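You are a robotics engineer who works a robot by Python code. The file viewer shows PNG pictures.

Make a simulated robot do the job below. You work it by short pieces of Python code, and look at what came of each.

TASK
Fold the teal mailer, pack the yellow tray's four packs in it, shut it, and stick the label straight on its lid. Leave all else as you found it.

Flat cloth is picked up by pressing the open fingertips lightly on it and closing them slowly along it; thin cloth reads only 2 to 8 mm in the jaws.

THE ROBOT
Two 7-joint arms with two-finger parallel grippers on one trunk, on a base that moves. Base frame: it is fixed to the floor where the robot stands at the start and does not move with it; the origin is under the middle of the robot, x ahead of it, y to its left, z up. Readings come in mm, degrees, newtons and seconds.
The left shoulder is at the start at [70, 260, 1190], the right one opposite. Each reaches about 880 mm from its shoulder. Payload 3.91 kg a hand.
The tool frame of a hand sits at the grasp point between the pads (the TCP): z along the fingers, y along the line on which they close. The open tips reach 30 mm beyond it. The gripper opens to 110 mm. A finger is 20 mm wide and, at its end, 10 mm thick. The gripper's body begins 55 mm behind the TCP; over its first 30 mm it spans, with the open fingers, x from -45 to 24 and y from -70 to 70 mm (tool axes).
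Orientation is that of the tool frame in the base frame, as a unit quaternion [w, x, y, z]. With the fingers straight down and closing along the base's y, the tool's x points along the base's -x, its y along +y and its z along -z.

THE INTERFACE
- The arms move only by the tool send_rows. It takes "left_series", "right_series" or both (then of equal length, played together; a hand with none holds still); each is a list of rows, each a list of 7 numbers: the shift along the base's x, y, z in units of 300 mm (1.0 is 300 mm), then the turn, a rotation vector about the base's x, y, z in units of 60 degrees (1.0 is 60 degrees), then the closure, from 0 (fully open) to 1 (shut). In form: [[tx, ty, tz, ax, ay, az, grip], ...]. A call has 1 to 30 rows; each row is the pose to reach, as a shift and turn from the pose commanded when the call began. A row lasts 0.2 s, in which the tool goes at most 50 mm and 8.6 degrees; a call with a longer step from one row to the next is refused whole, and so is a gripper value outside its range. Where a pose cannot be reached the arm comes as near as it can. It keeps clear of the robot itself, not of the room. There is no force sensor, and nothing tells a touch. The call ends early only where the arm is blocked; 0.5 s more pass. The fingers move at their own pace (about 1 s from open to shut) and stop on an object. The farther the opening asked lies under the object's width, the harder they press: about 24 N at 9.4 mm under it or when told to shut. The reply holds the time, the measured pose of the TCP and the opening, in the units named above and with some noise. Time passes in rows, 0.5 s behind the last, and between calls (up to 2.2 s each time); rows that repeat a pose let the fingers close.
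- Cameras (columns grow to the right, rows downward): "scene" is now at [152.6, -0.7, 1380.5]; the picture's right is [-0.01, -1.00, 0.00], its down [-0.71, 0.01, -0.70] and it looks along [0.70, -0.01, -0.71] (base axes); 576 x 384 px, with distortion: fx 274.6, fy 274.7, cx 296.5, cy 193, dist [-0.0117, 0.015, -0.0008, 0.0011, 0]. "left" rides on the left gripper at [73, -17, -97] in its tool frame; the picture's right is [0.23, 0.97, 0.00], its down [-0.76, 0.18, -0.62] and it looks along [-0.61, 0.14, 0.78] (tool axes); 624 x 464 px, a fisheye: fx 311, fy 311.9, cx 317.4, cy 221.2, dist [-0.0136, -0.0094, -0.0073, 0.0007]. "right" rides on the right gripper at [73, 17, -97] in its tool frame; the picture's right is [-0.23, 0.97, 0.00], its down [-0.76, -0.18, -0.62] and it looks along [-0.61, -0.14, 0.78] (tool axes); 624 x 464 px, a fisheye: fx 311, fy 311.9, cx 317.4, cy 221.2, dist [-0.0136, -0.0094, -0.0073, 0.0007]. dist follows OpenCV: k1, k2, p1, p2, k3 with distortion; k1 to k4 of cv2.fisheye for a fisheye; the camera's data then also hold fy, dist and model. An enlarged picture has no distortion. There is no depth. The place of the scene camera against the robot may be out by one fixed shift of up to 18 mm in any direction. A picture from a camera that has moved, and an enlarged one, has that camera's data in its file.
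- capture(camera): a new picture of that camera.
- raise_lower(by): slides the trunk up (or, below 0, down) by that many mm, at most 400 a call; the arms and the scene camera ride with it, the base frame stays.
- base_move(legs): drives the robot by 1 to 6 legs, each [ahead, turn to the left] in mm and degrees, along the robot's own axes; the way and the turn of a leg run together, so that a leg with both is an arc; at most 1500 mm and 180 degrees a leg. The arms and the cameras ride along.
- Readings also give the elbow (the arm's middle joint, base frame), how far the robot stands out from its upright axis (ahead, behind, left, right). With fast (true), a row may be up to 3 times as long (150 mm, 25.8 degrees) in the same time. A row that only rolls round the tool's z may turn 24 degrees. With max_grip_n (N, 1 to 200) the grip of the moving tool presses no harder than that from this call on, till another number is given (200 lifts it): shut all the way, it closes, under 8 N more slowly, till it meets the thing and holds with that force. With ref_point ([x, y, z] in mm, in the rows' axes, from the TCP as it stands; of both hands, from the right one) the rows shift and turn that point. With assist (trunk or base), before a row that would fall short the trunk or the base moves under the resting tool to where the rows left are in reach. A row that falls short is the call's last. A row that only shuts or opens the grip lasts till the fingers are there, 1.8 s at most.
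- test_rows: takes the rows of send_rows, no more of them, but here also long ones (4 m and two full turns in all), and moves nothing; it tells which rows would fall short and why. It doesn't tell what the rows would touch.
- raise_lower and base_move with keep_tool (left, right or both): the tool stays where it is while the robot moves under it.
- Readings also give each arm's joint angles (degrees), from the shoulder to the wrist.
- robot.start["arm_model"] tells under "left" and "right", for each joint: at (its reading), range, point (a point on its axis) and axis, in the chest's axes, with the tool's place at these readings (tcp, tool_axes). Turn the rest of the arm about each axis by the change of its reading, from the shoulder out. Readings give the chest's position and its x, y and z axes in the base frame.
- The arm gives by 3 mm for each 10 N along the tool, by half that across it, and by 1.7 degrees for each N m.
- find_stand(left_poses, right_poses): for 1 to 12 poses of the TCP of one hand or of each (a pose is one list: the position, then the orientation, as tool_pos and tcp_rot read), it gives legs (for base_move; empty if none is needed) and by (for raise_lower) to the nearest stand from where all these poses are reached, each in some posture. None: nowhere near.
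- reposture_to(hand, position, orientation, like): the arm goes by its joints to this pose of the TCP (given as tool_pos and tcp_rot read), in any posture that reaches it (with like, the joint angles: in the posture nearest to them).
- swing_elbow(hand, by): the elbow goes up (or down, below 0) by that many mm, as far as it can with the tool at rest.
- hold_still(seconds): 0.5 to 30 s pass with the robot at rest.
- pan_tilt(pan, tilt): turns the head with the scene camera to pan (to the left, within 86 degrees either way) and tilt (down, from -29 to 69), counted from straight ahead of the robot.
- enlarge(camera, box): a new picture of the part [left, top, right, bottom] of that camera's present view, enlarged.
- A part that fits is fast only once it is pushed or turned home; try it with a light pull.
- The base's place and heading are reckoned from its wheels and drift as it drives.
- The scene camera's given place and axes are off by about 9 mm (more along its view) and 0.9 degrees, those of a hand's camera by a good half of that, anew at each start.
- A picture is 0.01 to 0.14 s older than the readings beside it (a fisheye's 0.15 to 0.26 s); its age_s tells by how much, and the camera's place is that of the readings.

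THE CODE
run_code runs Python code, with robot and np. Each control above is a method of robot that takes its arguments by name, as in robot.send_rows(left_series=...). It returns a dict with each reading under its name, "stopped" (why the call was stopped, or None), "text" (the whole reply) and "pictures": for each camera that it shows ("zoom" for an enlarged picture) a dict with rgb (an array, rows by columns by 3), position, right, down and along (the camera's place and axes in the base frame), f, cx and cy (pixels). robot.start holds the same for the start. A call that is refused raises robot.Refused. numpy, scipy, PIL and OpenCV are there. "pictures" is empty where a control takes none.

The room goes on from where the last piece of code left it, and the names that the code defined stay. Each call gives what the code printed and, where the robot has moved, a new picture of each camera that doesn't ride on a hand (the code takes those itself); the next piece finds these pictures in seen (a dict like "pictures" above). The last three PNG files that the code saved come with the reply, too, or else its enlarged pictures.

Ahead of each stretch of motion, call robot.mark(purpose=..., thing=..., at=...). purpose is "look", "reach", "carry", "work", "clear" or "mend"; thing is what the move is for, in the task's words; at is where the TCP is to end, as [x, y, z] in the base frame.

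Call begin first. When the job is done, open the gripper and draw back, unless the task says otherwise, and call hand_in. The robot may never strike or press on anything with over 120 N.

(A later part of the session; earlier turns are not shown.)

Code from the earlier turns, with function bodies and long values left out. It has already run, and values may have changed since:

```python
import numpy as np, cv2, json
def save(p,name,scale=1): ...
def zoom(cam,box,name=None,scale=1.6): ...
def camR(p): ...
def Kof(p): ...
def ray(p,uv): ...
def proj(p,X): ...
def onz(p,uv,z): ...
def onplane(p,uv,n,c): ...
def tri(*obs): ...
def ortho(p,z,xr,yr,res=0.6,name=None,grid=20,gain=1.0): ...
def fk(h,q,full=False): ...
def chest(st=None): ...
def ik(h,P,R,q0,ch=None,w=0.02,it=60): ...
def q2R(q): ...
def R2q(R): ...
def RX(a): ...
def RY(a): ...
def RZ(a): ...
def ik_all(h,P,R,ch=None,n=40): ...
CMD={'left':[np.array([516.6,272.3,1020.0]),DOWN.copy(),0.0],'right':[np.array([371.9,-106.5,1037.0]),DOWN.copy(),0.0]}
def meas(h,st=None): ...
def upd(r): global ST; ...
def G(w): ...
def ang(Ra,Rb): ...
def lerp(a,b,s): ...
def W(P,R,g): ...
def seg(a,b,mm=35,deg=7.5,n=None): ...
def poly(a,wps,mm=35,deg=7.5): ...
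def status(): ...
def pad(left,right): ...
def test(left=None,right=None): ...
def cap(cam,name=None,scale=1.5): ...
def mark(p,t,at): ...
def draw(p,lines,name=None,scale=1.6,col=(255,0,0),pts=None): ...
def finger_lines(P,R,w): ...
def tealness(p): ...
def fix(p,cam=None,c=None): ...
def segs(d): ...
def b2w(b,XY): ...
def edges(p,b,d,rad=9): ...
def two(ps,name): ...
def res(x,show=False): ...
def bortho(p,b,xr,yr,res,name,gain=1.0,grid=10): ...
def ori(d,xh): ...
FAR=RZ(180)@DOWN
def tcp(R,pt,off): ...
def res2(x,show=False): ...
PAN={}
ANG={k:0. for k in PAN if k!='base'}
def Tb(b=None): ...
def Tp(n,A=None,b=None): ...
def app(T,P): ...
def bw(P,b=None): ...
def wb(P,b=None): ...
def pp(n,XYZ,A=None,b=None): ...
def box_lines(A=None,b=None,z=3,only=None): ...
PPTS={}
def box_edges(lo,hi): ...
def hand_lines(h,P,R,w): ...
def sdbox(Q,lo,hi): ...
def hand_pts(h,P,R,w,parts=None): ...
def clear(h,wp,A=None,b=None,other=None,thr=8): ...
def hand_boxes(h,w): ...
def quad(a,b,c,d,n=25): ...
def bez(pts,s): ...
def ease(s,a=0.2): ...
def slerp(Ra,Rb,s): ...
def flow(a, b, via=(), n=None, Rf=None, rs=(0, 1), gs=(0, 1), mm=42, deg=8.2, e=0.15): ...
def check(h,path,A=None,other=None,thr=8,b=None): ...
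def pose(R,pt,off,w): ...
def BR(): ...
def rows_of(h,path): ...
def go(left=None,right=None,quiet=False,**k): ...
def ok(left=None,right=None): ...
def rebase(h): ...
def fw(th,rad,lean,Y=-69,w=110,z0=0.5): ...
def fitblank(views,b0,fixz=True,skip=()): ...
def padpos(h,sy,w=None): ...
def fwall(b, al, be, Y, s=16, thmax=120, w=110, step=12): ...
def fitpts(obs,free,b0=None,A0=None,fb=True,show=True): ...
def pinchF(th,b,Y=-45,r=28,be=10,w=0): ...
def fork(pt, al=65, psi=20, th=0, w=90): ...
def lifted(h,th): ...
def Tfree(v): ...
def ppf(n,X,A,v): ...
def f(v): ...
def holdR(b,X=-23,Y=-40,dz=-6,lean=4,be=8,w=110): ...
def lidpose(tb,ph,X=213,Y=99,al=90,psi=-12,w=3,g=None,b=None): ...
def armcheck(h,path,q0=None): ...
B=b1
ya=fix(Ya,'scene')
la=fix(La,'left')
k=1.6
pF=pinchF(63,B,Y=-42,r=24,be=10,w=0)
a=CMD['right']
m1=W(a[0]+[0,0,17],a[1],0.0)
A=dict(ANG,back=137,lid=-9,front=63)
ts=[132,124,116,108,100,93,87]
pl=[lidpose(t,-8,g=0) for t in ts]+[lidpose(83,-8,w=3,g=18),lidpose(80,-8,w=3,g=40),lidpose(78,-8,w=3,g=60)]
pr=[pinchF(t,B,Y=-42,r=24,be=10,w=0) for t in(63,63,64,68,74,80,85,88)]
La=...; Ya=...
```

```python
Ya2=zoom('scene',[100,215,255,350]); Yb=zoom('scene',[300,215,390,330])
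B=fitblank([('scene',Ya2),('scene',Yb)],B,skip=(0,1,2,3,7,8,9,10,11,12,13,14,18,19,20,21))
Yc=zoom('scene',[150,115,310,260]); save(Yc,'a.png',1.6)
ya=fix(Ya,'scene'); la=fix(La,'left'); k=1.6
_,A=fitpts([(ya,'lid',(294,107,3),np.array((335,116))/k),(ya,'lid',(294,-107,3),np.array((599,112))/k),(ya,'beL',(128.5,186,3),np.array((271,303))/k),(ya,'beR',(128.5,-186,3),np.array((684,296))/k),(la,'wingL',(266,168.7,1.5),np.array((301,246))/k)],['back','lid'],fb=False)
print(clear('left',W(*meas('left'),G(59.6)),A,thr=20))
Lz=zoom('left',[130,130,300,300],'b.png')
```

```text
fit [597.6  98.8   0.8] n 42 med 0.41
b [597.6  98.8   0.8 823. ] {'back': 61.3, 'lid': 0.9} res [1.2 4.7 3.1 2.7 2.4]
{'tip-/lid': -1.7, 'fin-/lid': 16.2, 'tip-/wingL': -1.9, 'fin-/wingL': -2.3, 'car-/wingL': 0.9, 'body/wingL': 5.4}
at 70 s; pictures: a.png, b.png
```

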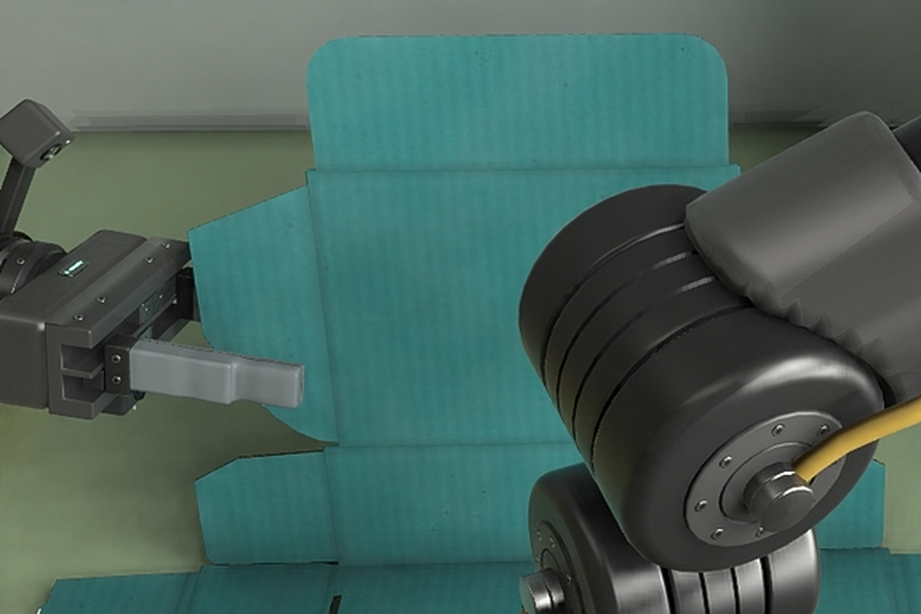

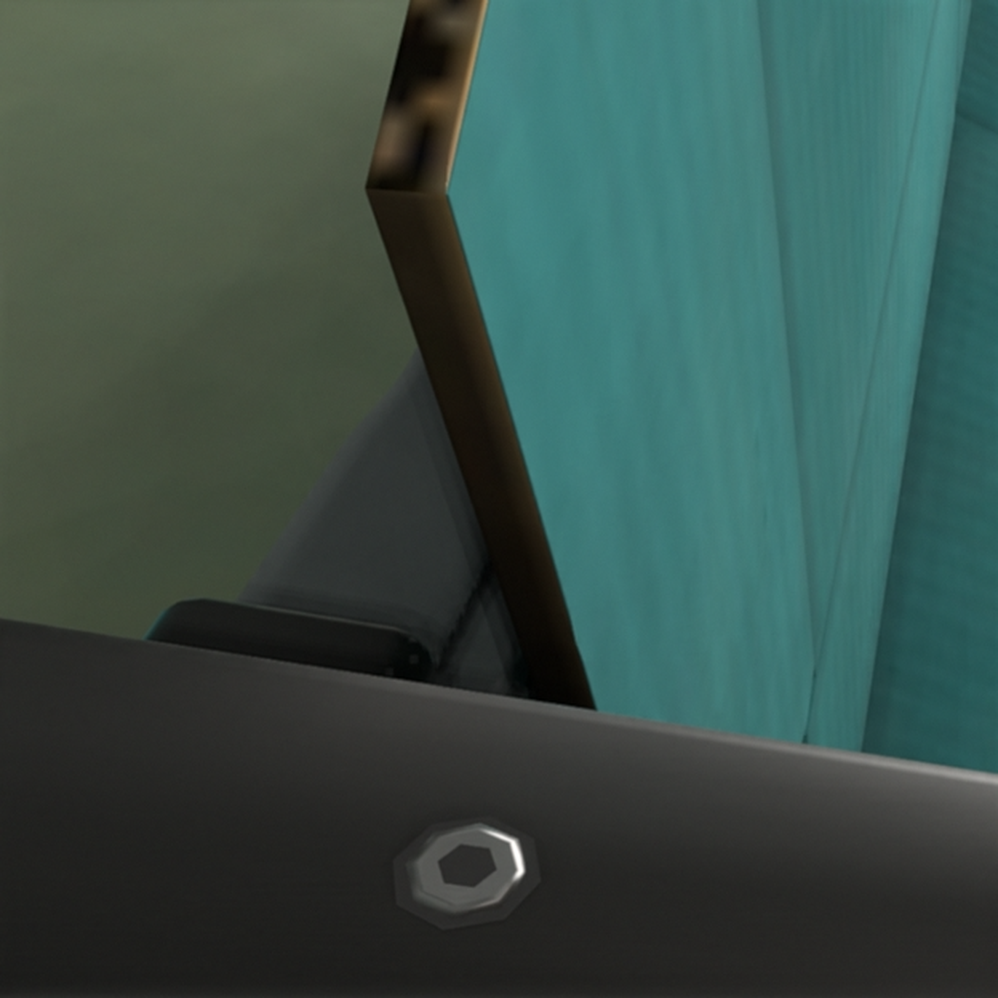

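```python
ANG.update(back=61,lid=0,beL=0,beR=-3)
rebase('left')
def lean(al,fw=0,yaw=0,side=1,b=None):
    # camera on the far side; leaning outward by al (side=1 left), towards the robot by fw
    b=B if b is None else b
    return RZ(b[2]+yaw)@RY(-fw)@RX(-al*side)@FAR
def fdist(h,wp,n,A,b=None,parts=('tip+','tip-','fin+','fin-')):
    Q=(pp(n,PPTS[n],A,b)-wp[0])@wp[1]; hb=hand_boxes(h,110*(1-wp[2]))
    d=min(sdbox(Q,*hb[k]).min() for k in parts)-1.5
    # finger corners against the panel's face
    T=np.linalg.inv(Tp(n,A,b)); pl_=np.array(PAN[n][3],np.float32)
    for k in parts:
        lo,hi=hb[k]
        for c in app(T,np.array([[x,y,z] for x in(lo[0],hi[0]) for y in(lo[1],hi[1]) for z in(lo[2],hi[2])])@wp[1].T+wp[0]):
            if cv2.pointPolygonTest(pl_,(float(c[0]),float(c[1])),False)>=0 and c[2]<4: d=min(d,-c[2])
    return d
def touch(h,n,XY,A,R,w=0,off=(0,0,27),gap=0,b=None,parts=('tip+','tip-','fin+','fin-')):
    # put the finger against the outer face of panel n, over its point XY
    T=Tp(n,A,b); c=app(T,(*XY,0)); nrm=-T[:3,2]
    for s_ in np.arange(70,-6,-0.5):
        wp=pose(R,c+nrm*s_,off,w)
        if fdist(h,wp,n,A,b,parts)<=0: break
    return pose(R,c+nrm*(s_+gap),off,w)
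Rb0=lean(50,-12)
pre=touch('left','beL',(104,168),ANG,Rb0,gap=12)
a=CMD['left']; out=W(a[0]-a[1][:,2]*88,a[1],a[2])
pl=seg(a,out,n=3)
pl+=flow(out,pre,via=[out[0]+[10,35,-5],pre[0]+[25,45,20]],gs=(0,0.6))
print(len(pl),wb(pre[0]+pre[1]@[0,0,30])); check('left',pl,other=CMD['right'],thr=12); armcheck('left',pl); test(left=pl);
```

```text
14 [116.5 165.7   9.3]
left near: {'tip-/wingL': (-4.3, 1), 'fin-/wingL': (-4.3, 0), 'tip-/table': (-0.3, 13), 'body/table': (5.3, 13), 'tip+/table': (7.2, 13), 'fin+/beL': (11.2, 13)}
left arm lowest (907, 12, array([735., 444., 965.])) {} q end [  84.   43. -116.   69.  -36.   53.  -42.]
every row is in reach
at 70 s; pictures: scene
```

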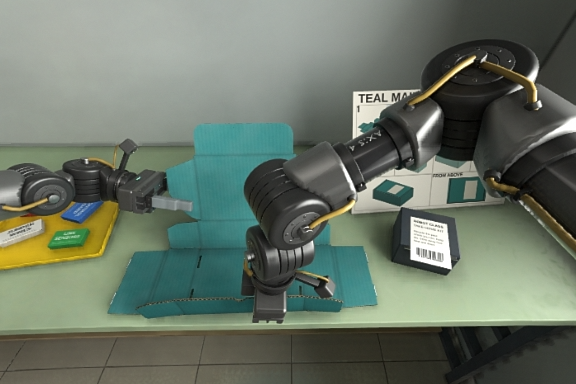

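```python
mid=pose(slerp(out[1],Rb0,0.55),bw((135,215,75)),(0,0,30),0)
pl=seg(a,out,n=3)+flow(out,mid,via=[out[0]+[5,25,-5]],gs=(0,0.8))
print(len(pl)); check('left',pl,other=CMD['right'],thr=12); armcheck('left',pl)
if ok(left=pl):
    mark('reach','teal mailer: back-left ear',mid[0])
    go(left=pl)
    Yc=zoom('scene',[150,115,345,260]); draw(fix(Yc,'scene'),box_lines(),'a.png'); La=cap('left'); draw(fix(La,'left'),box_lines(),'b.png')
```

```text
9
left near: {'tip-/wingL': (-4.3, 1), 'fin-/wingL': (-4.3, 0)}
left arm lowest (938, 8, array([732., 511., 996.])) {} q end [  86.   51. -117.   67.  -20.   65.  -69.]
every row is in reach
left P [729.2 343.8 909.7] err [-0.6  1.4  1. ] rot err [0.3 0.1 0.2] w 0.0 q [87, 52, -117, 68, -21, 64, -69]
right P [519.7  52.  875.3] err [1.2 1.1 0.3] rot err [ 0.2 -0.3  0.4] w 2.8 q [97, -5, -110, 113, -60, -8, 114]
chest [145.0, 2.1, 1190.0] t 72.1
at 72 s; pictures: scene, a.png, b.png
```

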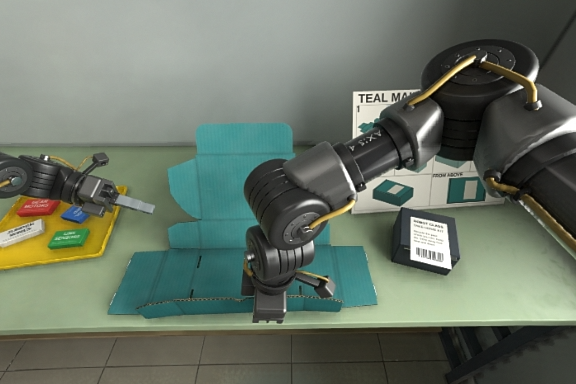

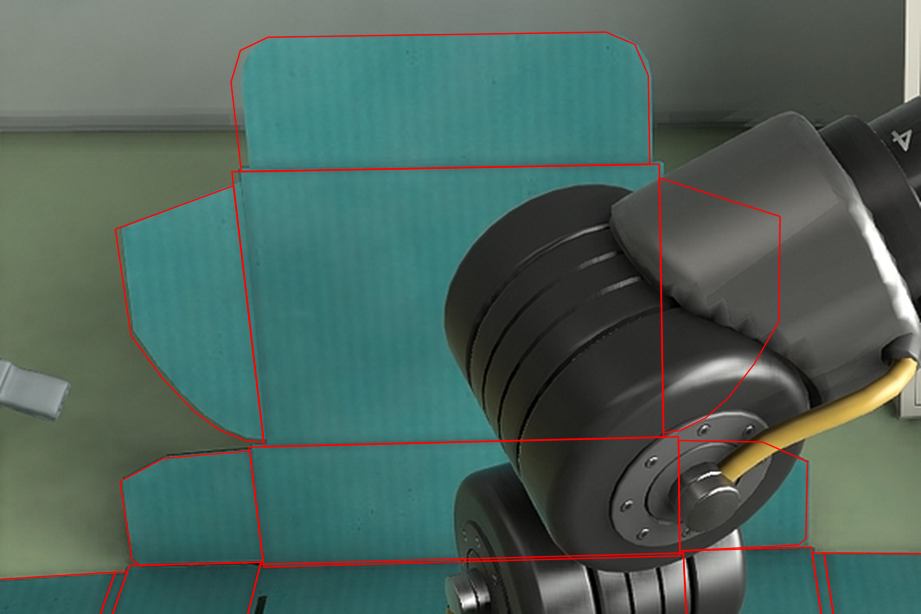

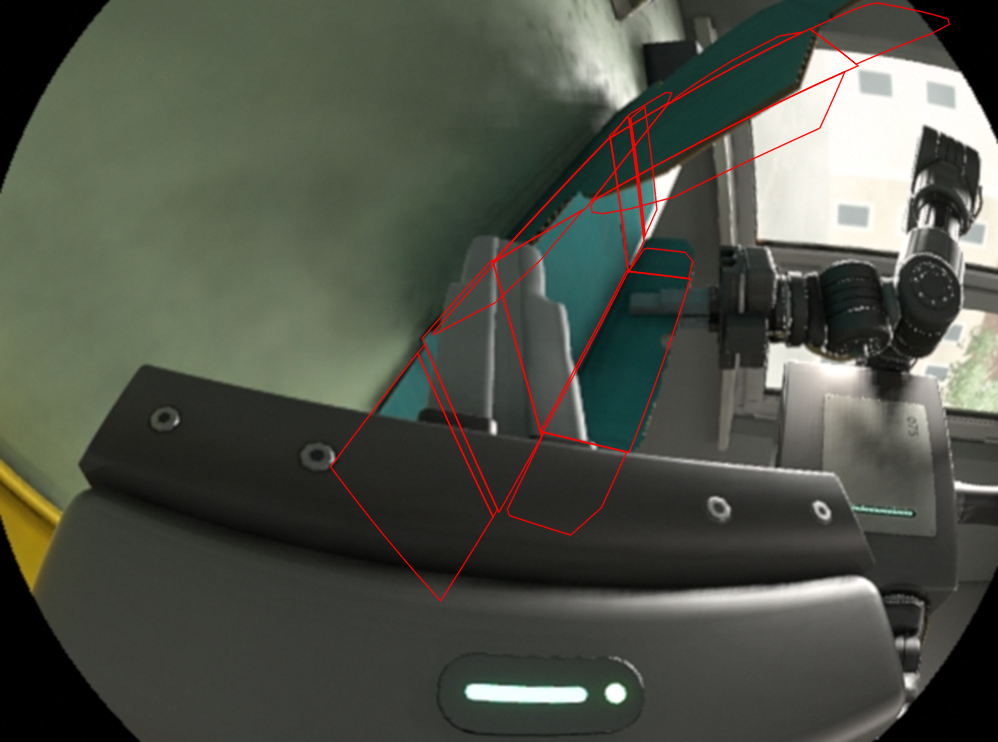

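```python
yc=fix(Yc,'scene'); la=fix(La,'left'); k=1.6
_,A=fitpts([(yc,'lid',(294,107,3),np.array((239,168))/k),(yc,'lid',(294,-107,3),np.array((663,162))/k),(yc,'beL',(128.5,186,3),np.array((123,480))/k),(yc,'beR',(128.5,-186,3),np.array((809,461))/k),(yc,'wingL',(266,168.7,3),np.array((121,229))/k),(la,'wingL',(266,168.7,1.5),np.array((800,88))/k)],['back','lid','wingL'],fb=False)
ANG.update(A); rebase('left')
def earpath(h,n,wall,es,rw,re,alf,fwf,dw=11,b=None,A0=None):
    out=[];As=[]; s=1 if n[-1]=='L' else -1; sx=1 if n[0]=='b' else -1; A0=ANG if A0 is None else A0
    for e in es:
        A=dict(A0); A[n]=e; A[wall]=A0[wall]+dw*np.cos(np.radians(e))*min(1,max(e,0)/50)
        R=lean(alf(e),fwf(e),side=s,b=b)
        out.append(touch(h,n,(sx*(75.5+rw(e)),s*(115+re(e))),A,R,b=b)); As.append(A)
    return out,As
I=lambda xs,ys: (lambda e: float(np.interp(e,xs,ys)))
es=[0,12,26,40,55,70,85,100,115,130,143,153,162]
pe,As=earpath('left','beL','back',es,I([0,60,160],[44,34,36]),I([0,160],[52,54]),I([0,90,162],[50,55,35]),I([0,90,162],[-25,8,32]))
pre=touch('left','beL',(75.5+48,167),ANG,pe[0][1],gap=9)
pa=flow(CMD['left'],pre,via=[pre[0]+[15,25,20]])
for w,e in zip(pe,es): print(e,wb(w[0]+w[1]@[0,0,30]),end=' | ')
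check('left',pa,thr=8); check('left',pe,A=As,other=CMD['right'],thr=12); armcheck('left',pa+pe); test(left=pa+pe);
```

```text
b [597.6  98.8   0.8 823. ] {'back': 59.5, 'lid': -2.1, 'wingL': -1.1} res [0.3 2.7 1.4 1.6 2.4 1.4]
0 [108.2 164.7  31. ] | 12 [ 96.6 166.5  35.7] | 26 [ 83.5 166.3  39.6] | 40 [ 69.9 162.5  42.8] | 55 [ 57.9 154.7  45.8] | 70 [ 50.5 142.9  50.6] | 85 [ 47.5 127.6  55.4] | 100 [ 48.8 113.2  58.1] | 115 [53.3 99.2 58.6] | 130 [60.8 85.3 56.1] | 143 [69.4 74.6 51.3] | 153 [75.4 69.  47.5] | 162 [81.  64.9 43.5] | left near: {}
left near: {'tip+/beL': (-0.2, 10), 'tip-/beL': (0.4, 0), 'fin-/beL': (4.7, 0), 'fin+/beL': (6.0, 0)}
left arm lowest (920, 6, array([770., 435., 978.])) {} q end [  81.   53. -106.  119.  -24.  -20.  -50.]
every row is in reach
at 72 s; pictures: scene
```

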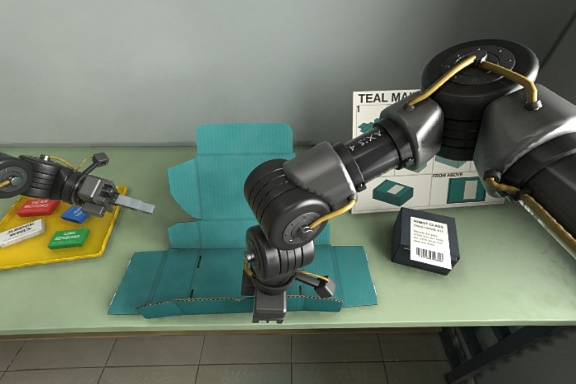

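```python
mark('work','teal mailer: fold the back-left ear in',pe[-1][0])
go(left=poly(CMD['left'],pa+pe[:10],mm=45,deg=8.5))
Yc=zoom('scene',[130,130,300,290]); draw(fix(Yc,'scene'),box_lines(As[9]),'a.png'); La=cap('left'); draw(fix(La,'left'),box_lines(As[9],only=['beL','back']),'b.png'); Ra=cap('right'); draw(fix(Ra,'right'),box_lines(As[9]),'c.png');
```

```text
left P [648.5 204.9 896.8] err [-0.5 -0.8  0.5] rot err [ 0.2 -0.4  0. ] w 0.0 q [86, 57, -109, 116, -23, 0, -46]
right P [520.1  50.8 874.5] err [ 1.6 -0.1 -0.5] rot err [ 0.1 -0.3  0.3] w 2.8 q [97, -5, -110, 113, -60, -8, 115]
chest [145.0, 1.6, 1189.9] t 75.9
at 76 s; pictures: scene, a.png, b.png, c.png
```

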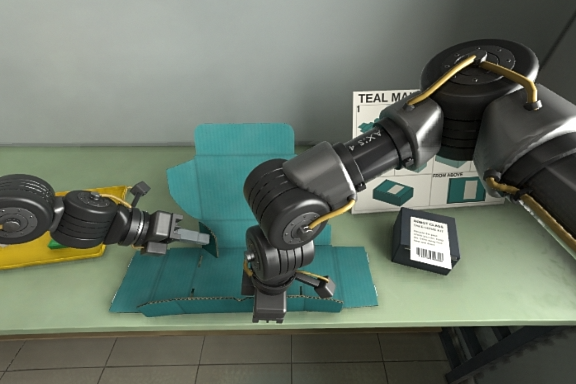

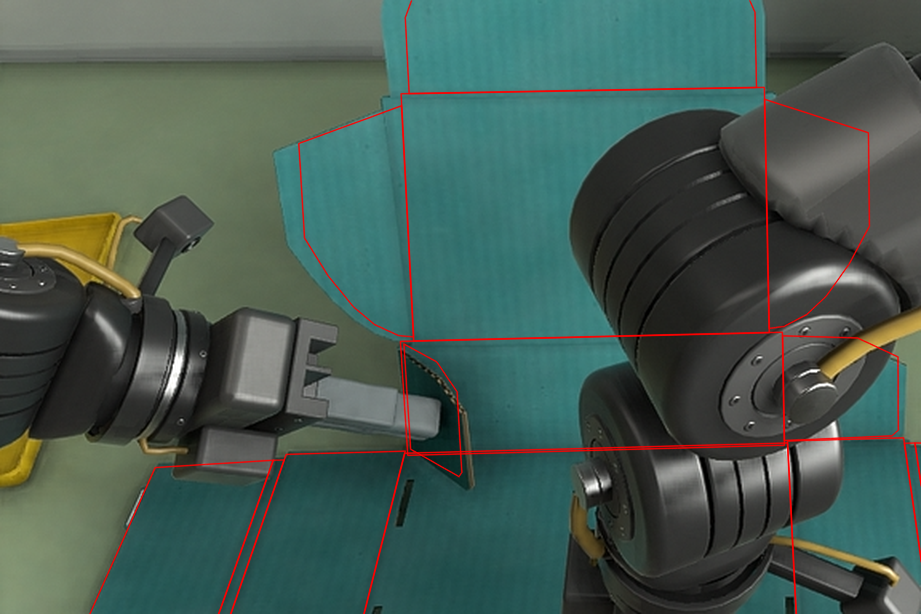

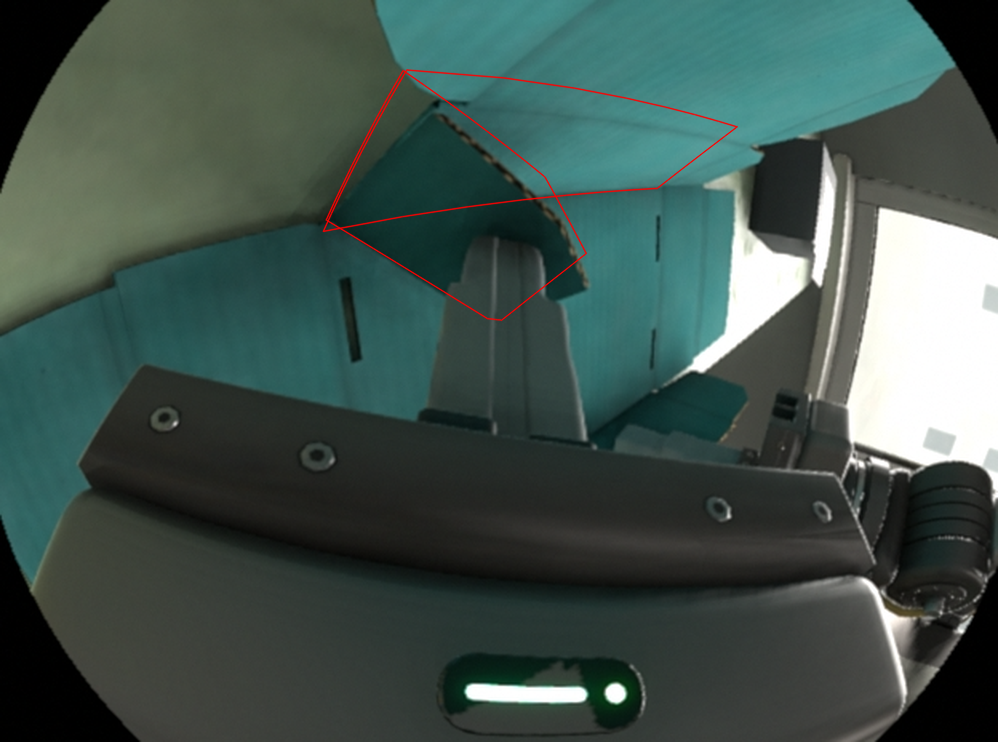

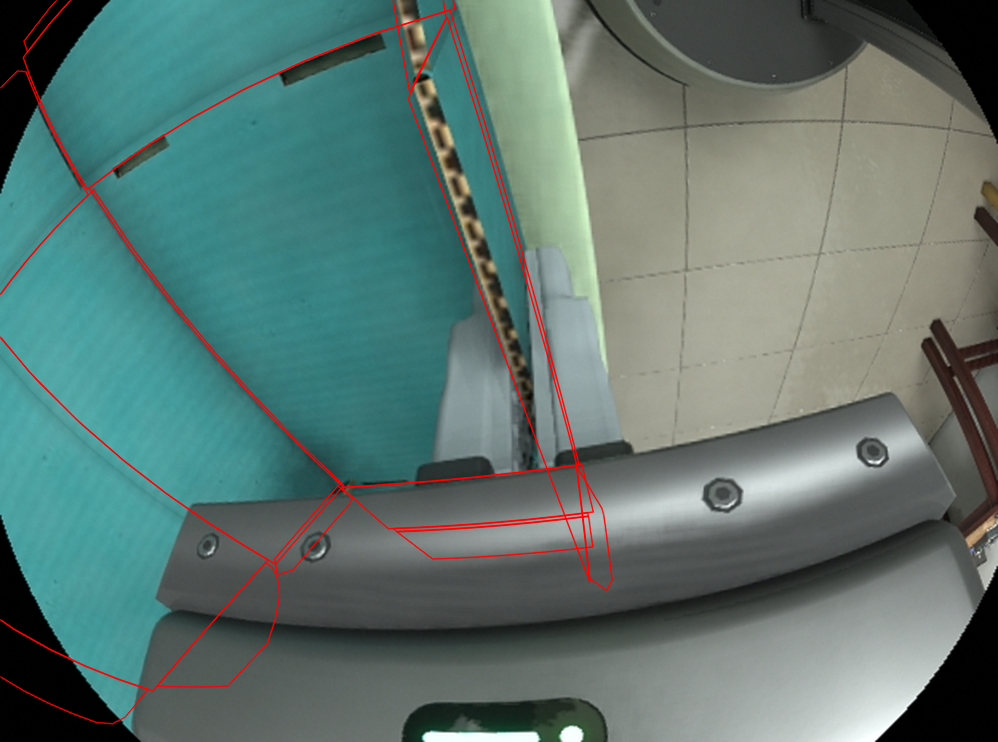

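```python
yc=fix(Yc,'scene'); la=fix(La,'left'); k=1.6
_,A=fitpts([(yc,'lid',(294,107,3),np.array((382,97))/k),(yc,'wingL',(266,168.7,3),np.array((275,152))/k),(yc,'beL',(128.5,186,1.5),np.array((466,411))/k),(yc,'beL',(81,185,1.5),np.array((470,487))/k),(la,'beL',(128.5,186,1.5),np.array((587,289))/k),(la,'back',(146,115,1.5),np.array((437,104))/k)],['back','lid','beL'],A0=As[9],fb=False)
ANG.update(A)
es=[145,153,160]
pe2,As2=earpath('left','beL','back',es,I([0,60,160],[44,34,36]),I([0,160],[52,54]),I([0,90,162],[50,55,35]),I([0,90,162],[-25,8,32]),dw=2)
check('left',pe2,A=As2,other=CMD['right'],thr=10)
go(left=poly(CMD['left'],pe2,deg=8.5))
Yc=zoom('scene',[130,130,300,290]); draw(fix(Yc,'scene'),box_lines(As2[-1]),'a.png'); La=cap('left'); draw(fix(La,'left'),box_lines(As2[-1],only=['beL','back']),'b.png');
```

```text
b [597.6  98.8   0.8 823. ] {'back': 63.8, 'lid': -5.5, 'beL': 136.1} res [0.9 2.1 1.9 0.4 3.  3.5]
left near: {'tip+/beL': (0.0, 0), 'tip-/beL': (0.4, 0)}
left P [652.1 183.  887.3] err [-0.3 -0.1  1.9] rot err [-0.  -0.1 -0.3] w 0.0 q [84, 53, -110, 121, -22, -20, -49]
right P [519.9  51.2 874.5] err [ 1.4  0.3 -0.5] rot err [ 0.1 -0.3  0.3] w 2.8 q [97, -5, -110, 112, -60, -8, 115]
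chest [144.9, 2.1, 1189.9] t 77.1
at 77 s; pictures: scene, a.png, b.png
```

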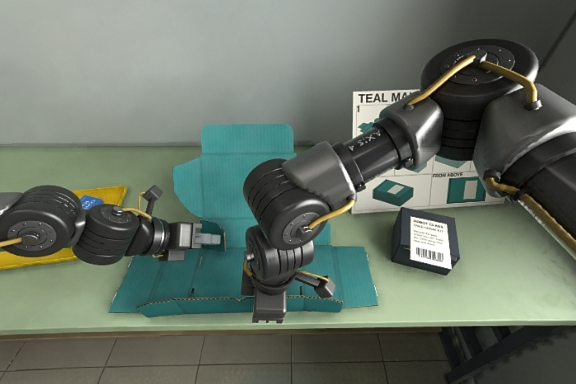

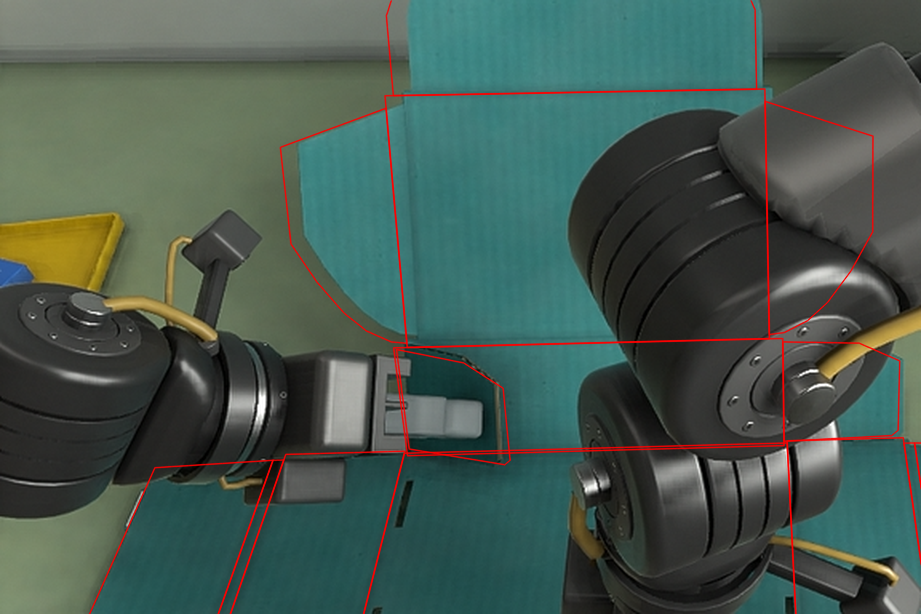

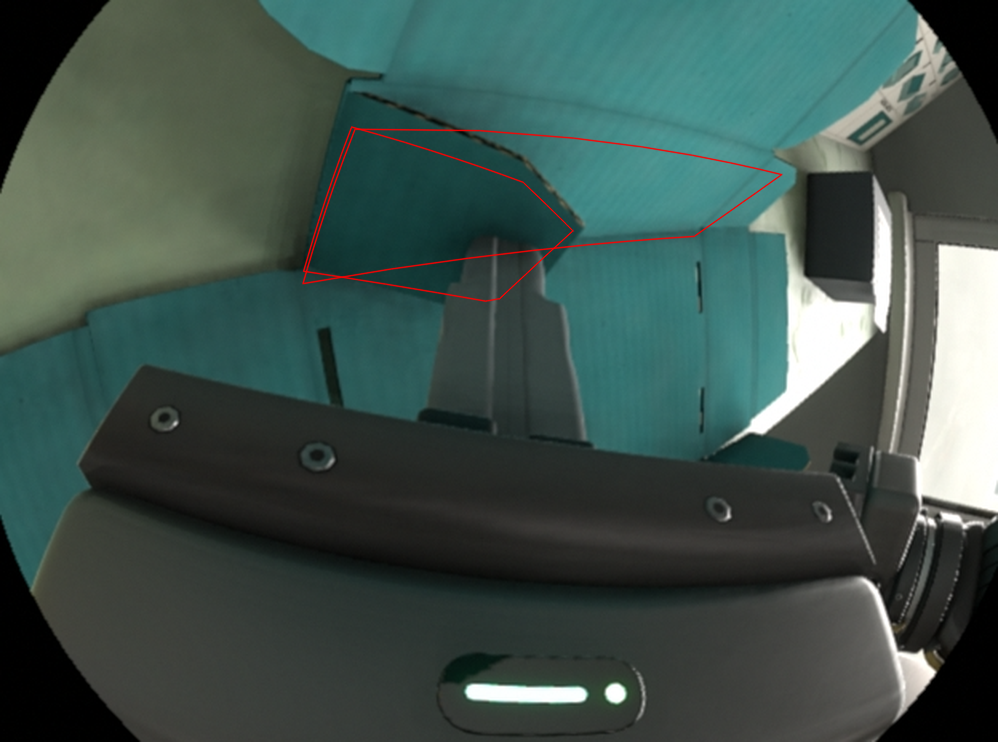

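```python
yc=fix(Yc,'scene'); la=fix(La,'left'); k=1.6
_,A=fitpts([(yc,'lid',(294,107,3),np.array((403,95))/k),(yc,'wingL',(266,168.7,3),np.array((300,143))/k),(yc,'beL',(128.5,186,1.5),np.array((498,385))/k),(yc,'beL',(81,185,1.5),np.array((500,463))/k),(la,'beL',(128.5,186,1.5),np.array((583,226))/k),(la,'back',(146,115,1.5),np.array((349,80))/k)],['back','lid','beL'],A0=As2[-1],fb=False)
ANG.update(back=59,lid=-4)
es=[145,128,110,92,75,60]
pe3,As3=earpath('left','beL','back',es,I([0,60,160],[44,34,36]),I([0,160],[52,54]),I([60,162],[45,35]),I([60,162],[20,32]),dw=2)
end=W(pe3[-1][0]+[-15,18,12],pe3[-1][1],1)
mark('clear','teal mailer: let the back-left ear spring back',end[0])
go(left=poly(CMD['left'],pe3+[end],deg=8.5))
Yc=zoom('scene',[130,130,300,290]); A=dict(ANG,beL=85); draw(fix(Yc,'scene'),box_lines(A),'a.png'); La=cap('left'); draw(fix(La,'left'),box_lines(A,only=['beL','back']),'b.png');
```

```text
b [597.6  98.8   0.8 823. ] {'back': 55.3, 'lid': -8.6, 'beL': 155.0} res [0.5 0.4 1.3 1.1 3.1 5.5]
left P [630.9 289.1 901.3] err [-1.9 -1.4  1.2] rot err [ 0.1 -0.2 -0.2] w 0.0 q [89, 68, -113, 113, -25, 13, -53]
right P [518.9  52.2 874.7] err [ 0.4  1.3 -0.3] rot err [-0.1 -0.3  0.3] w 2.8 q [98, -6, -110, 113, -59, -7, 115]
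chest [145.2, 0.5, 1187.4] t 79.2
at 79 s; pictures: scene, a.png, b.png
```

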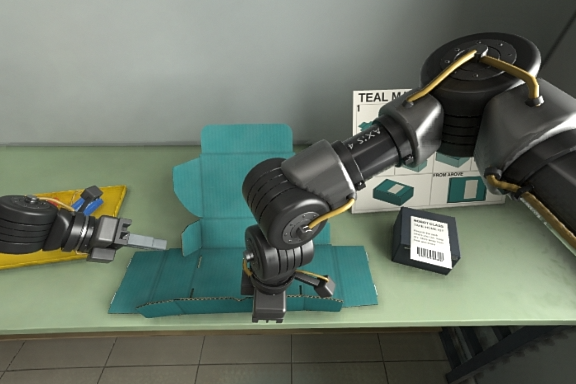

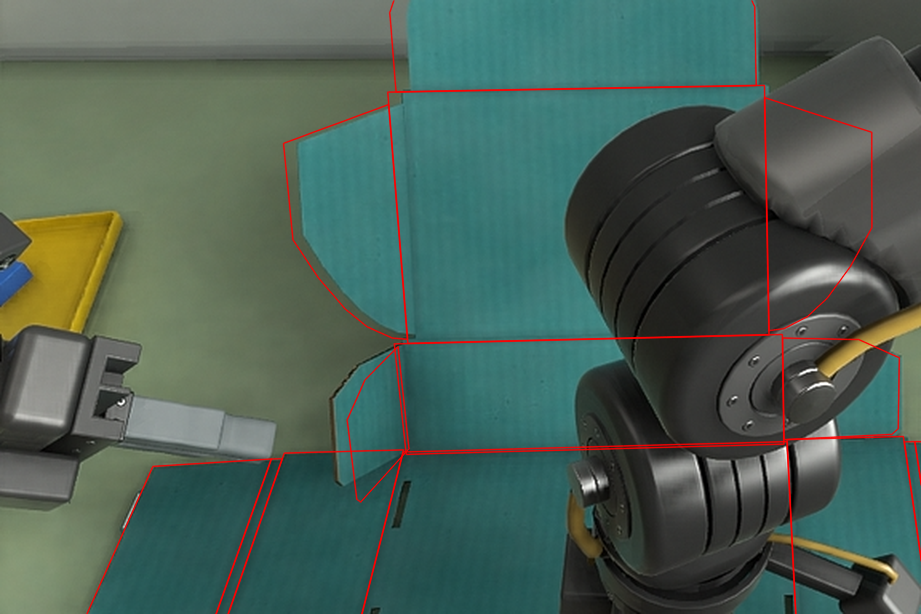

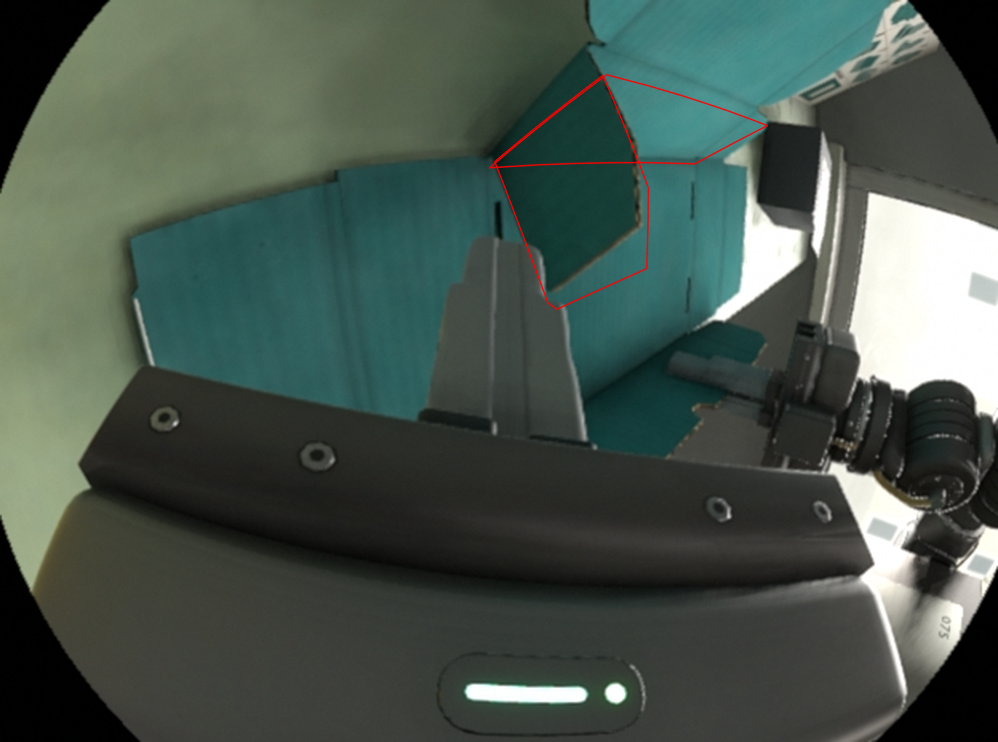

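```python
yc=fix(Yc,'scene'); la=fix(La,'left'); k=1.6
_,A=fitpts([(yc,'lid',(294,107,3),np.array((403,93))/k),(yc,'wingL',(266,168.7,3),np.array((299,141))/k),(yc,'beL',(128.5,186,1.5),np.array((333,399))/k),(yc,'beL',(81,185,1.5),np.array((340,484))/k),(la,'beL',(128.5,186,1.5),np.array((639,226))/k),(la,'back',(146,115,1.5),np.array((590,47))/k)],['back','lid','beL'],A0=dict(ANG,beL=75),fb=False)
ANG.update(A); ANG.update(front=88,feL=-5,feR=-5); rebase('left')
es=[-5,10,26,42,58,74,90,106,122,138,150,160,168]
pe,As=earpath('left','feL','front',es,I([0,160],[34,34]),I([0,160],[53,55]),I([0,90,168],[50,50,40]),I([0,90,168],[10,2,-6]),dw=0)
pre=touch('left','feL',(-110,168),ANG,pe[0][1],gap=10)
pa=flow(CMD['left'],pre,via=[bw((-20,275,70)),pre[0]+[-22,85,15]],mm=45)
print(len(pa)); check('left',pa,thr=12); check('left',pe,A=As,other=CMD['right'],thr=12); armcheck('left',pa+pe); test(left=pa+pe);
```

```text
b [597.6  98.8   0.8 823. ] {'back': 51.0, 'lid': -2.6, 'beL': 78.4} res [1.1 0.6 1.3 1.3 3.5 2. ]
7
left near: {'tip-/feL': (10.0, 6), 'tip+/feL': (11.6, 6)}
left near: {'tip+/feL': (-0.1, 2), 'tip-/feL': (0.1, 0), 'fin+/feL': (2.6, 0), 'fin-/feL': (2.7, 0), 'tip-/front': (11.3, 12)}
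left arm lowest (934, 6, array([464., 429., 992.])) {} q end [  90.   53. -115.  123.  -33.    7.  -21.]
every row is in reach
at 79 s; pictures: scene
```

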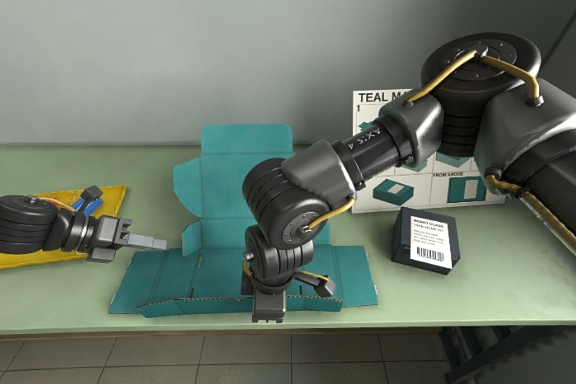

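```python
mark('work','teal mailer: fold the front-left ear in',pe[-1][0])
go(left=poly(CMD['left'],pa+pe,mm=48,deg=8.5))
Yc=zoom('scene',[130,230,300,340]); draw(fix(Yc,'scene'),box_lines(As[-1]),'a.png'); La=cap('left'); draw(fix(La,'left'),box_lines(As[-1],only=['feL','front']),'b.png');
```

```text
left P [547.3 178.8 875.9] err [ 1.7 -0.4 -1. ] rot err [-0.1 -0.3 -0.2] w 0.0 q [88, 53, -112, 123, -35, 6, -22]
right P [518.6  51.8 874.9] err [ 0.1  0.9 -0.1] rot err [-0.1 -0.3  0.3] w 2.8 q [98, -6, -111, 113, -59, -7, 115]
chest [144.8, 2.0, 1189.4] t 83.6
at 84 s; pictures: scene, a.png, b.png
```

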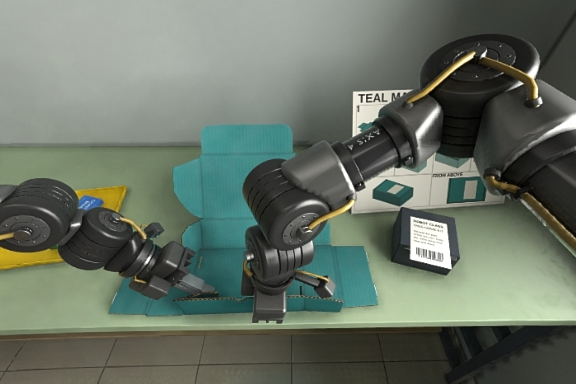

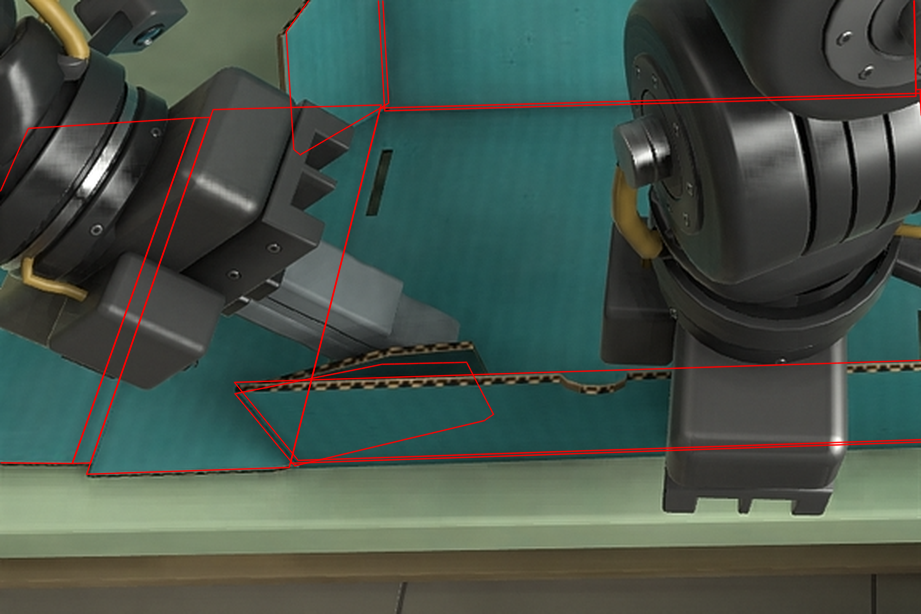

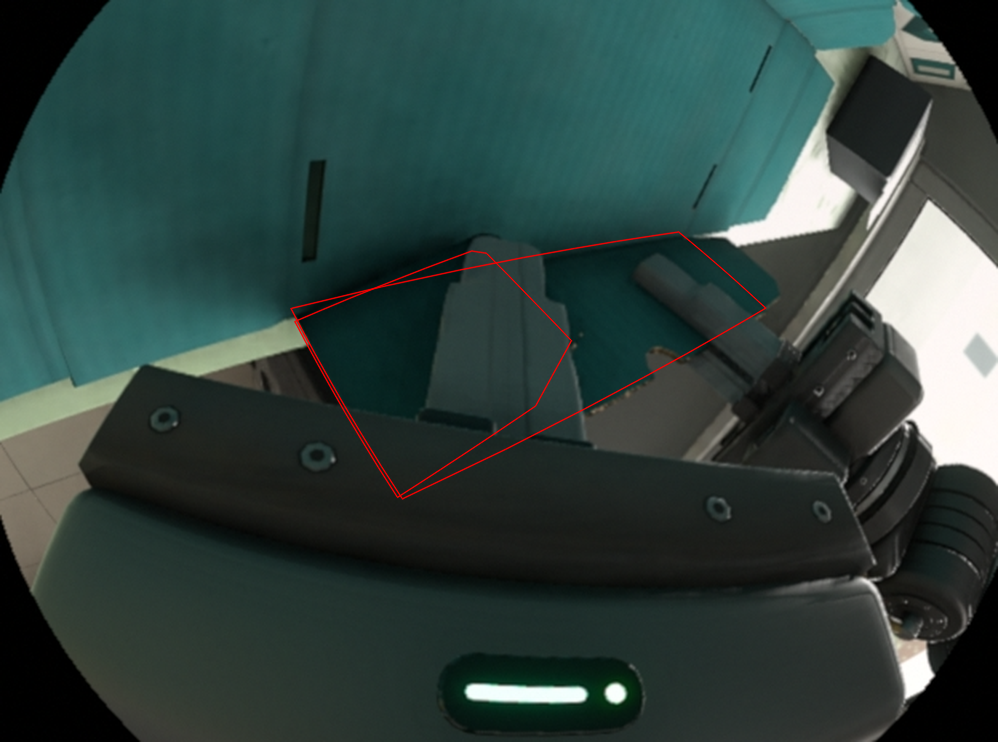

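```python
es=[173,173,160,143,126,109,92,76]
pe3,As3=earpath('left','feL','front',es,I([0,160],[34,34]),I([0,160],[53,55]),I([76,168],[36,40]),I([76,168],[-6,-6]),dw=0)
ANG.update(feL=82,beL=77,back=51,lid=-2.6)
def earpinch(tb,w=0,dY=0,up=0,b=None,s=1,Xt=36,zt=7.2,fw=24):
    # grasp defined with the back wall at 86 degrees, carried rigidly with the wall
    b=B if b is None else b
    p=pose(RY(-fw)@FAR,(Xt,s*(116+dY),zt),(0,0,30),w); p[0]=p[0]-p[1][:,2]*up
    Rw=RY(86-tb); C=np.array([75.5,0,1.5])
    return W(bw(C+Rw@(p[0]-C),b),RZ(b[2])@Rw@p[1],p[2])
g1=earpinch(51,w=54,dY=7,up=66); g2=earpinch(51,w=54,dY=7)
pa=flow(pe3[-1],g1,via=[pe3[-1][0]+[0,22,45],g1[0]+[-35,20,12]],gs=(0.3,1))
pb=seg(g1,g2,n=3)
check('left',pa+pb,other=CMD['right'],thr=12); armcheck('left',pa+pb)
ts=[51,58,65,72,79,86]; pc=[earpinch(t) for t in ts]
check('left',pc,A=[dict(ANG,back=t,beL=88) for t in ts],other=CMD['right'],thr=12); test(left=pe3[::3]+pa[::2]+pb+pc);
```

```text
left near: {'cam/wingL': (7.4, 7)}
left arm lowest (1005, 0, array([ 593.,  353., 1063.])) {} q end [ 101.   25. -121.   96.  -67.   18.  -19.]
left near: {'body/feL': (-3.1, 5), 'fin-/beL': (-3.0, 0), 'tip-/beL': (-2.5, 0), 'tip+/beL': (-1.3, 0), 'fin+/beL': (-0.8, 0), 'tip-/outL': (0.1, 5), 'tip+/outL': (0.4, 5), 'tip-/base': (0.5, 5), 'tip+/base': (0.7, 5), 'tip+/table': (3.1, 5), 'tip-/table': (3.1, 5), 'cam/wingL': (7.2, 0), 'fin-/feL': (7.6, 5), 'cam/lid': (8.3, 0), 'fin+/feL': (11.2, 5)}
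every row is in reach
at 84 s; pictures: scene
```

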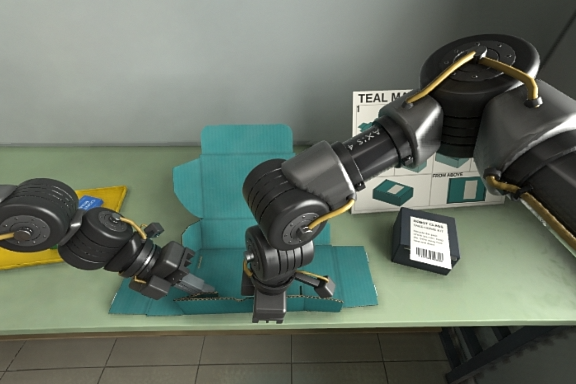

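```python
earpinch.__defaults__=(0,0,0,None,1,33,7.0,22)
g1=earpinch(51,w=54,dY=7,up=66); g2=earpinch(51,w=54,dY=7)
pa=flow(pe3[-1],g1,via=[pe3[-1][0]+[0,22,45],g1[0]+[-35,20,12]],gs=(0.3,1)); pb=seg(g1,g2,n=3)
pc=[earpinch(t) for t in ts]; check('left',pc,A=[dict(ANG,back=t,beL=88) for t in ts],thr=10); check('left',pa+pb,thr=10)
mark('work','teal mailer: fold the front-left ear in',pe3[0][0])
go(left=pe3[:2],quiet=True)
mark('reach','teal mailer: back-left ear as a handle',g2[0])
go(left=poly(CMD['left'],pe3[2:]+pa+pb,mm=48,deg=8.5))
Yc=zoom('scene',[110,130,310,340]); draw(fix(Yc,'scene'),box_lines()+hand_lines('left',*meas('left'),54),'a.png'); La=cap('left'); draw(fix(La,'left'),box_lines(only=['feL','front','beL','base']),'b.png');
```

```text
left near: {'fin-/beL': (-3.0, 0), 'tip-/beL': (-2.7, 0), 'body/feL': (-1.3, 5), 'tip+/beL': (-1.1, 0), 'fin+/beL': (-0.8, 0), 'tip-/outL': (0.3, 5), 'tip+/outL': (0.5, 5), 'tip+/base': (0.6, 5), 'tip-/base': (0.7, 5), 'tip+/table': (3.3, 5), 'tip-/table': (3.3, 5), 'cam/wingL': (4.9, 0), 'cam/lid': (6.5, 0), 'fin-/feL': (7.0, 5)}
left near: {'cam/wingL': (5.0, 7)}
left P [646.1 222.1 879.4] err [-0.3 -0.4 -0.2] rot err [-0.   0.1 -0.1] w 53.8 q [102, 24, -122, 95, -66, 21, -20]
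right P [518.9  52.  874.9] err [ 0.4  1.1 -0.1] rot err [-0.1 -0.3  0.3] w 2.8 q [98, -5, -111, 113, -59, -7, 115]
chest [144.0, 2.9, 1188.5] t 87.4
at 87 s; pictures: scene, a.png, b.png
```

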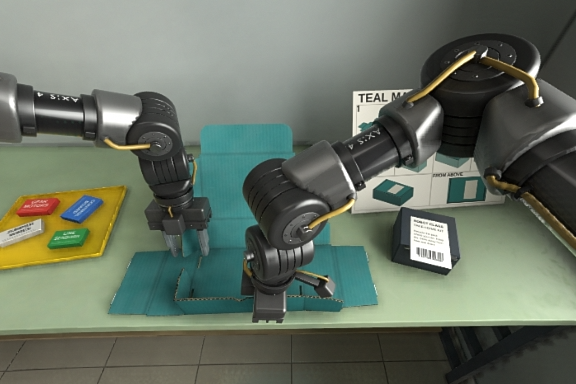

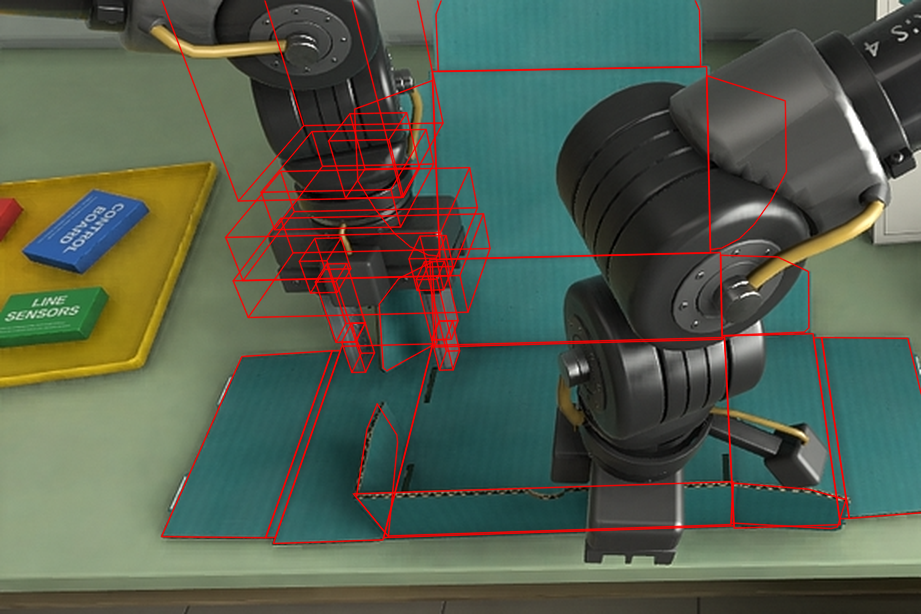

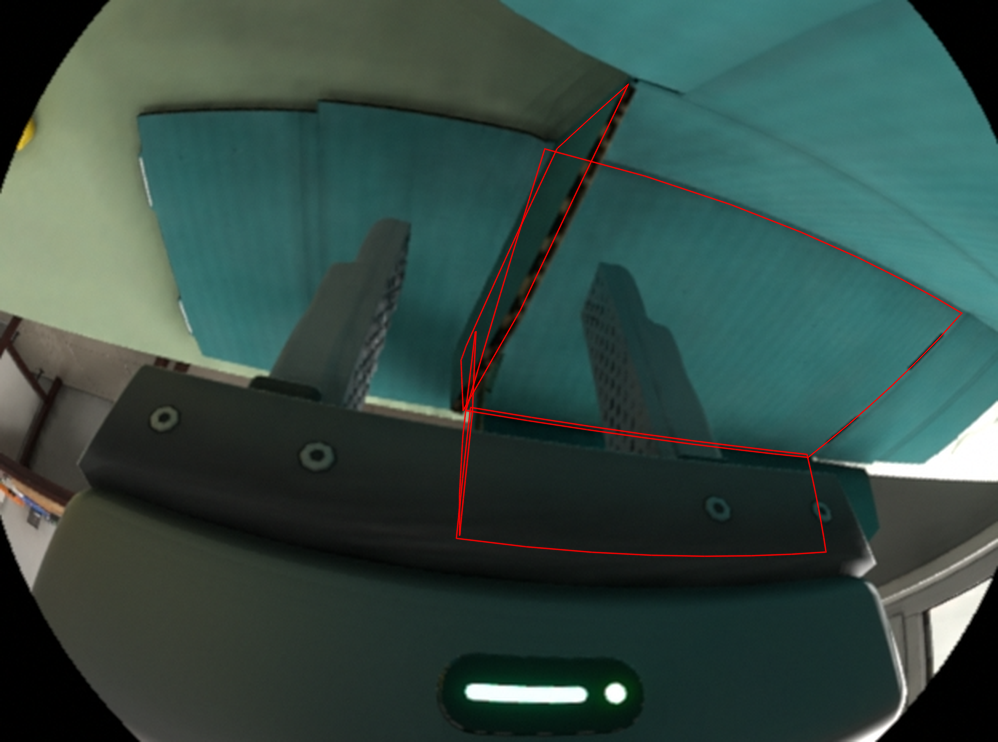

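```python
rebase('left')
pc=[earpinch(51,w=26,dY=4)]+[earpinch(t) for t in ts]
fin=W(pc[-1][0]+[0,0,-5],pc[-1][1],1)
pr=[W(CMD['right'][0]+[0,0,-1.5],CMD['right'][1],1)]
mark('work','teal mailer: stand the back wall up and hold it',fin[0])
go(left=pc+[fin,fin],right=pr); ANG.update(back=86,beL=89)
Yc=zoom('scene',[110,110,385,340]); draw(fix(Yc,'scene'),box_lines(),'a.png'); La=cap('left'); draw(fix(La,'left'),box_lines(),'b.png'); Ra=cap('right'); draw(fix(Ra,'right'),box_lines(),'c.png');
```

```text
left P [619.1 214.  854.5] err [ 1.4 -1.1  4.7] rot err [-0.2 -1.3 -0.4] w 2.6 q [98, 28, -124, 126, -63, -34, 4]
right P [519.3  52.9 874.5] err [0.8 2.  1. ] rot err [ 0.1 -0.8  0.6] w 2.8 q [98, -6, -111, 112, -59, -8, 115]
chest [144.9, 1.6, 1189.6] t 89.4
at 89 s; pictures: scene, a.png, b.png, c.png
```

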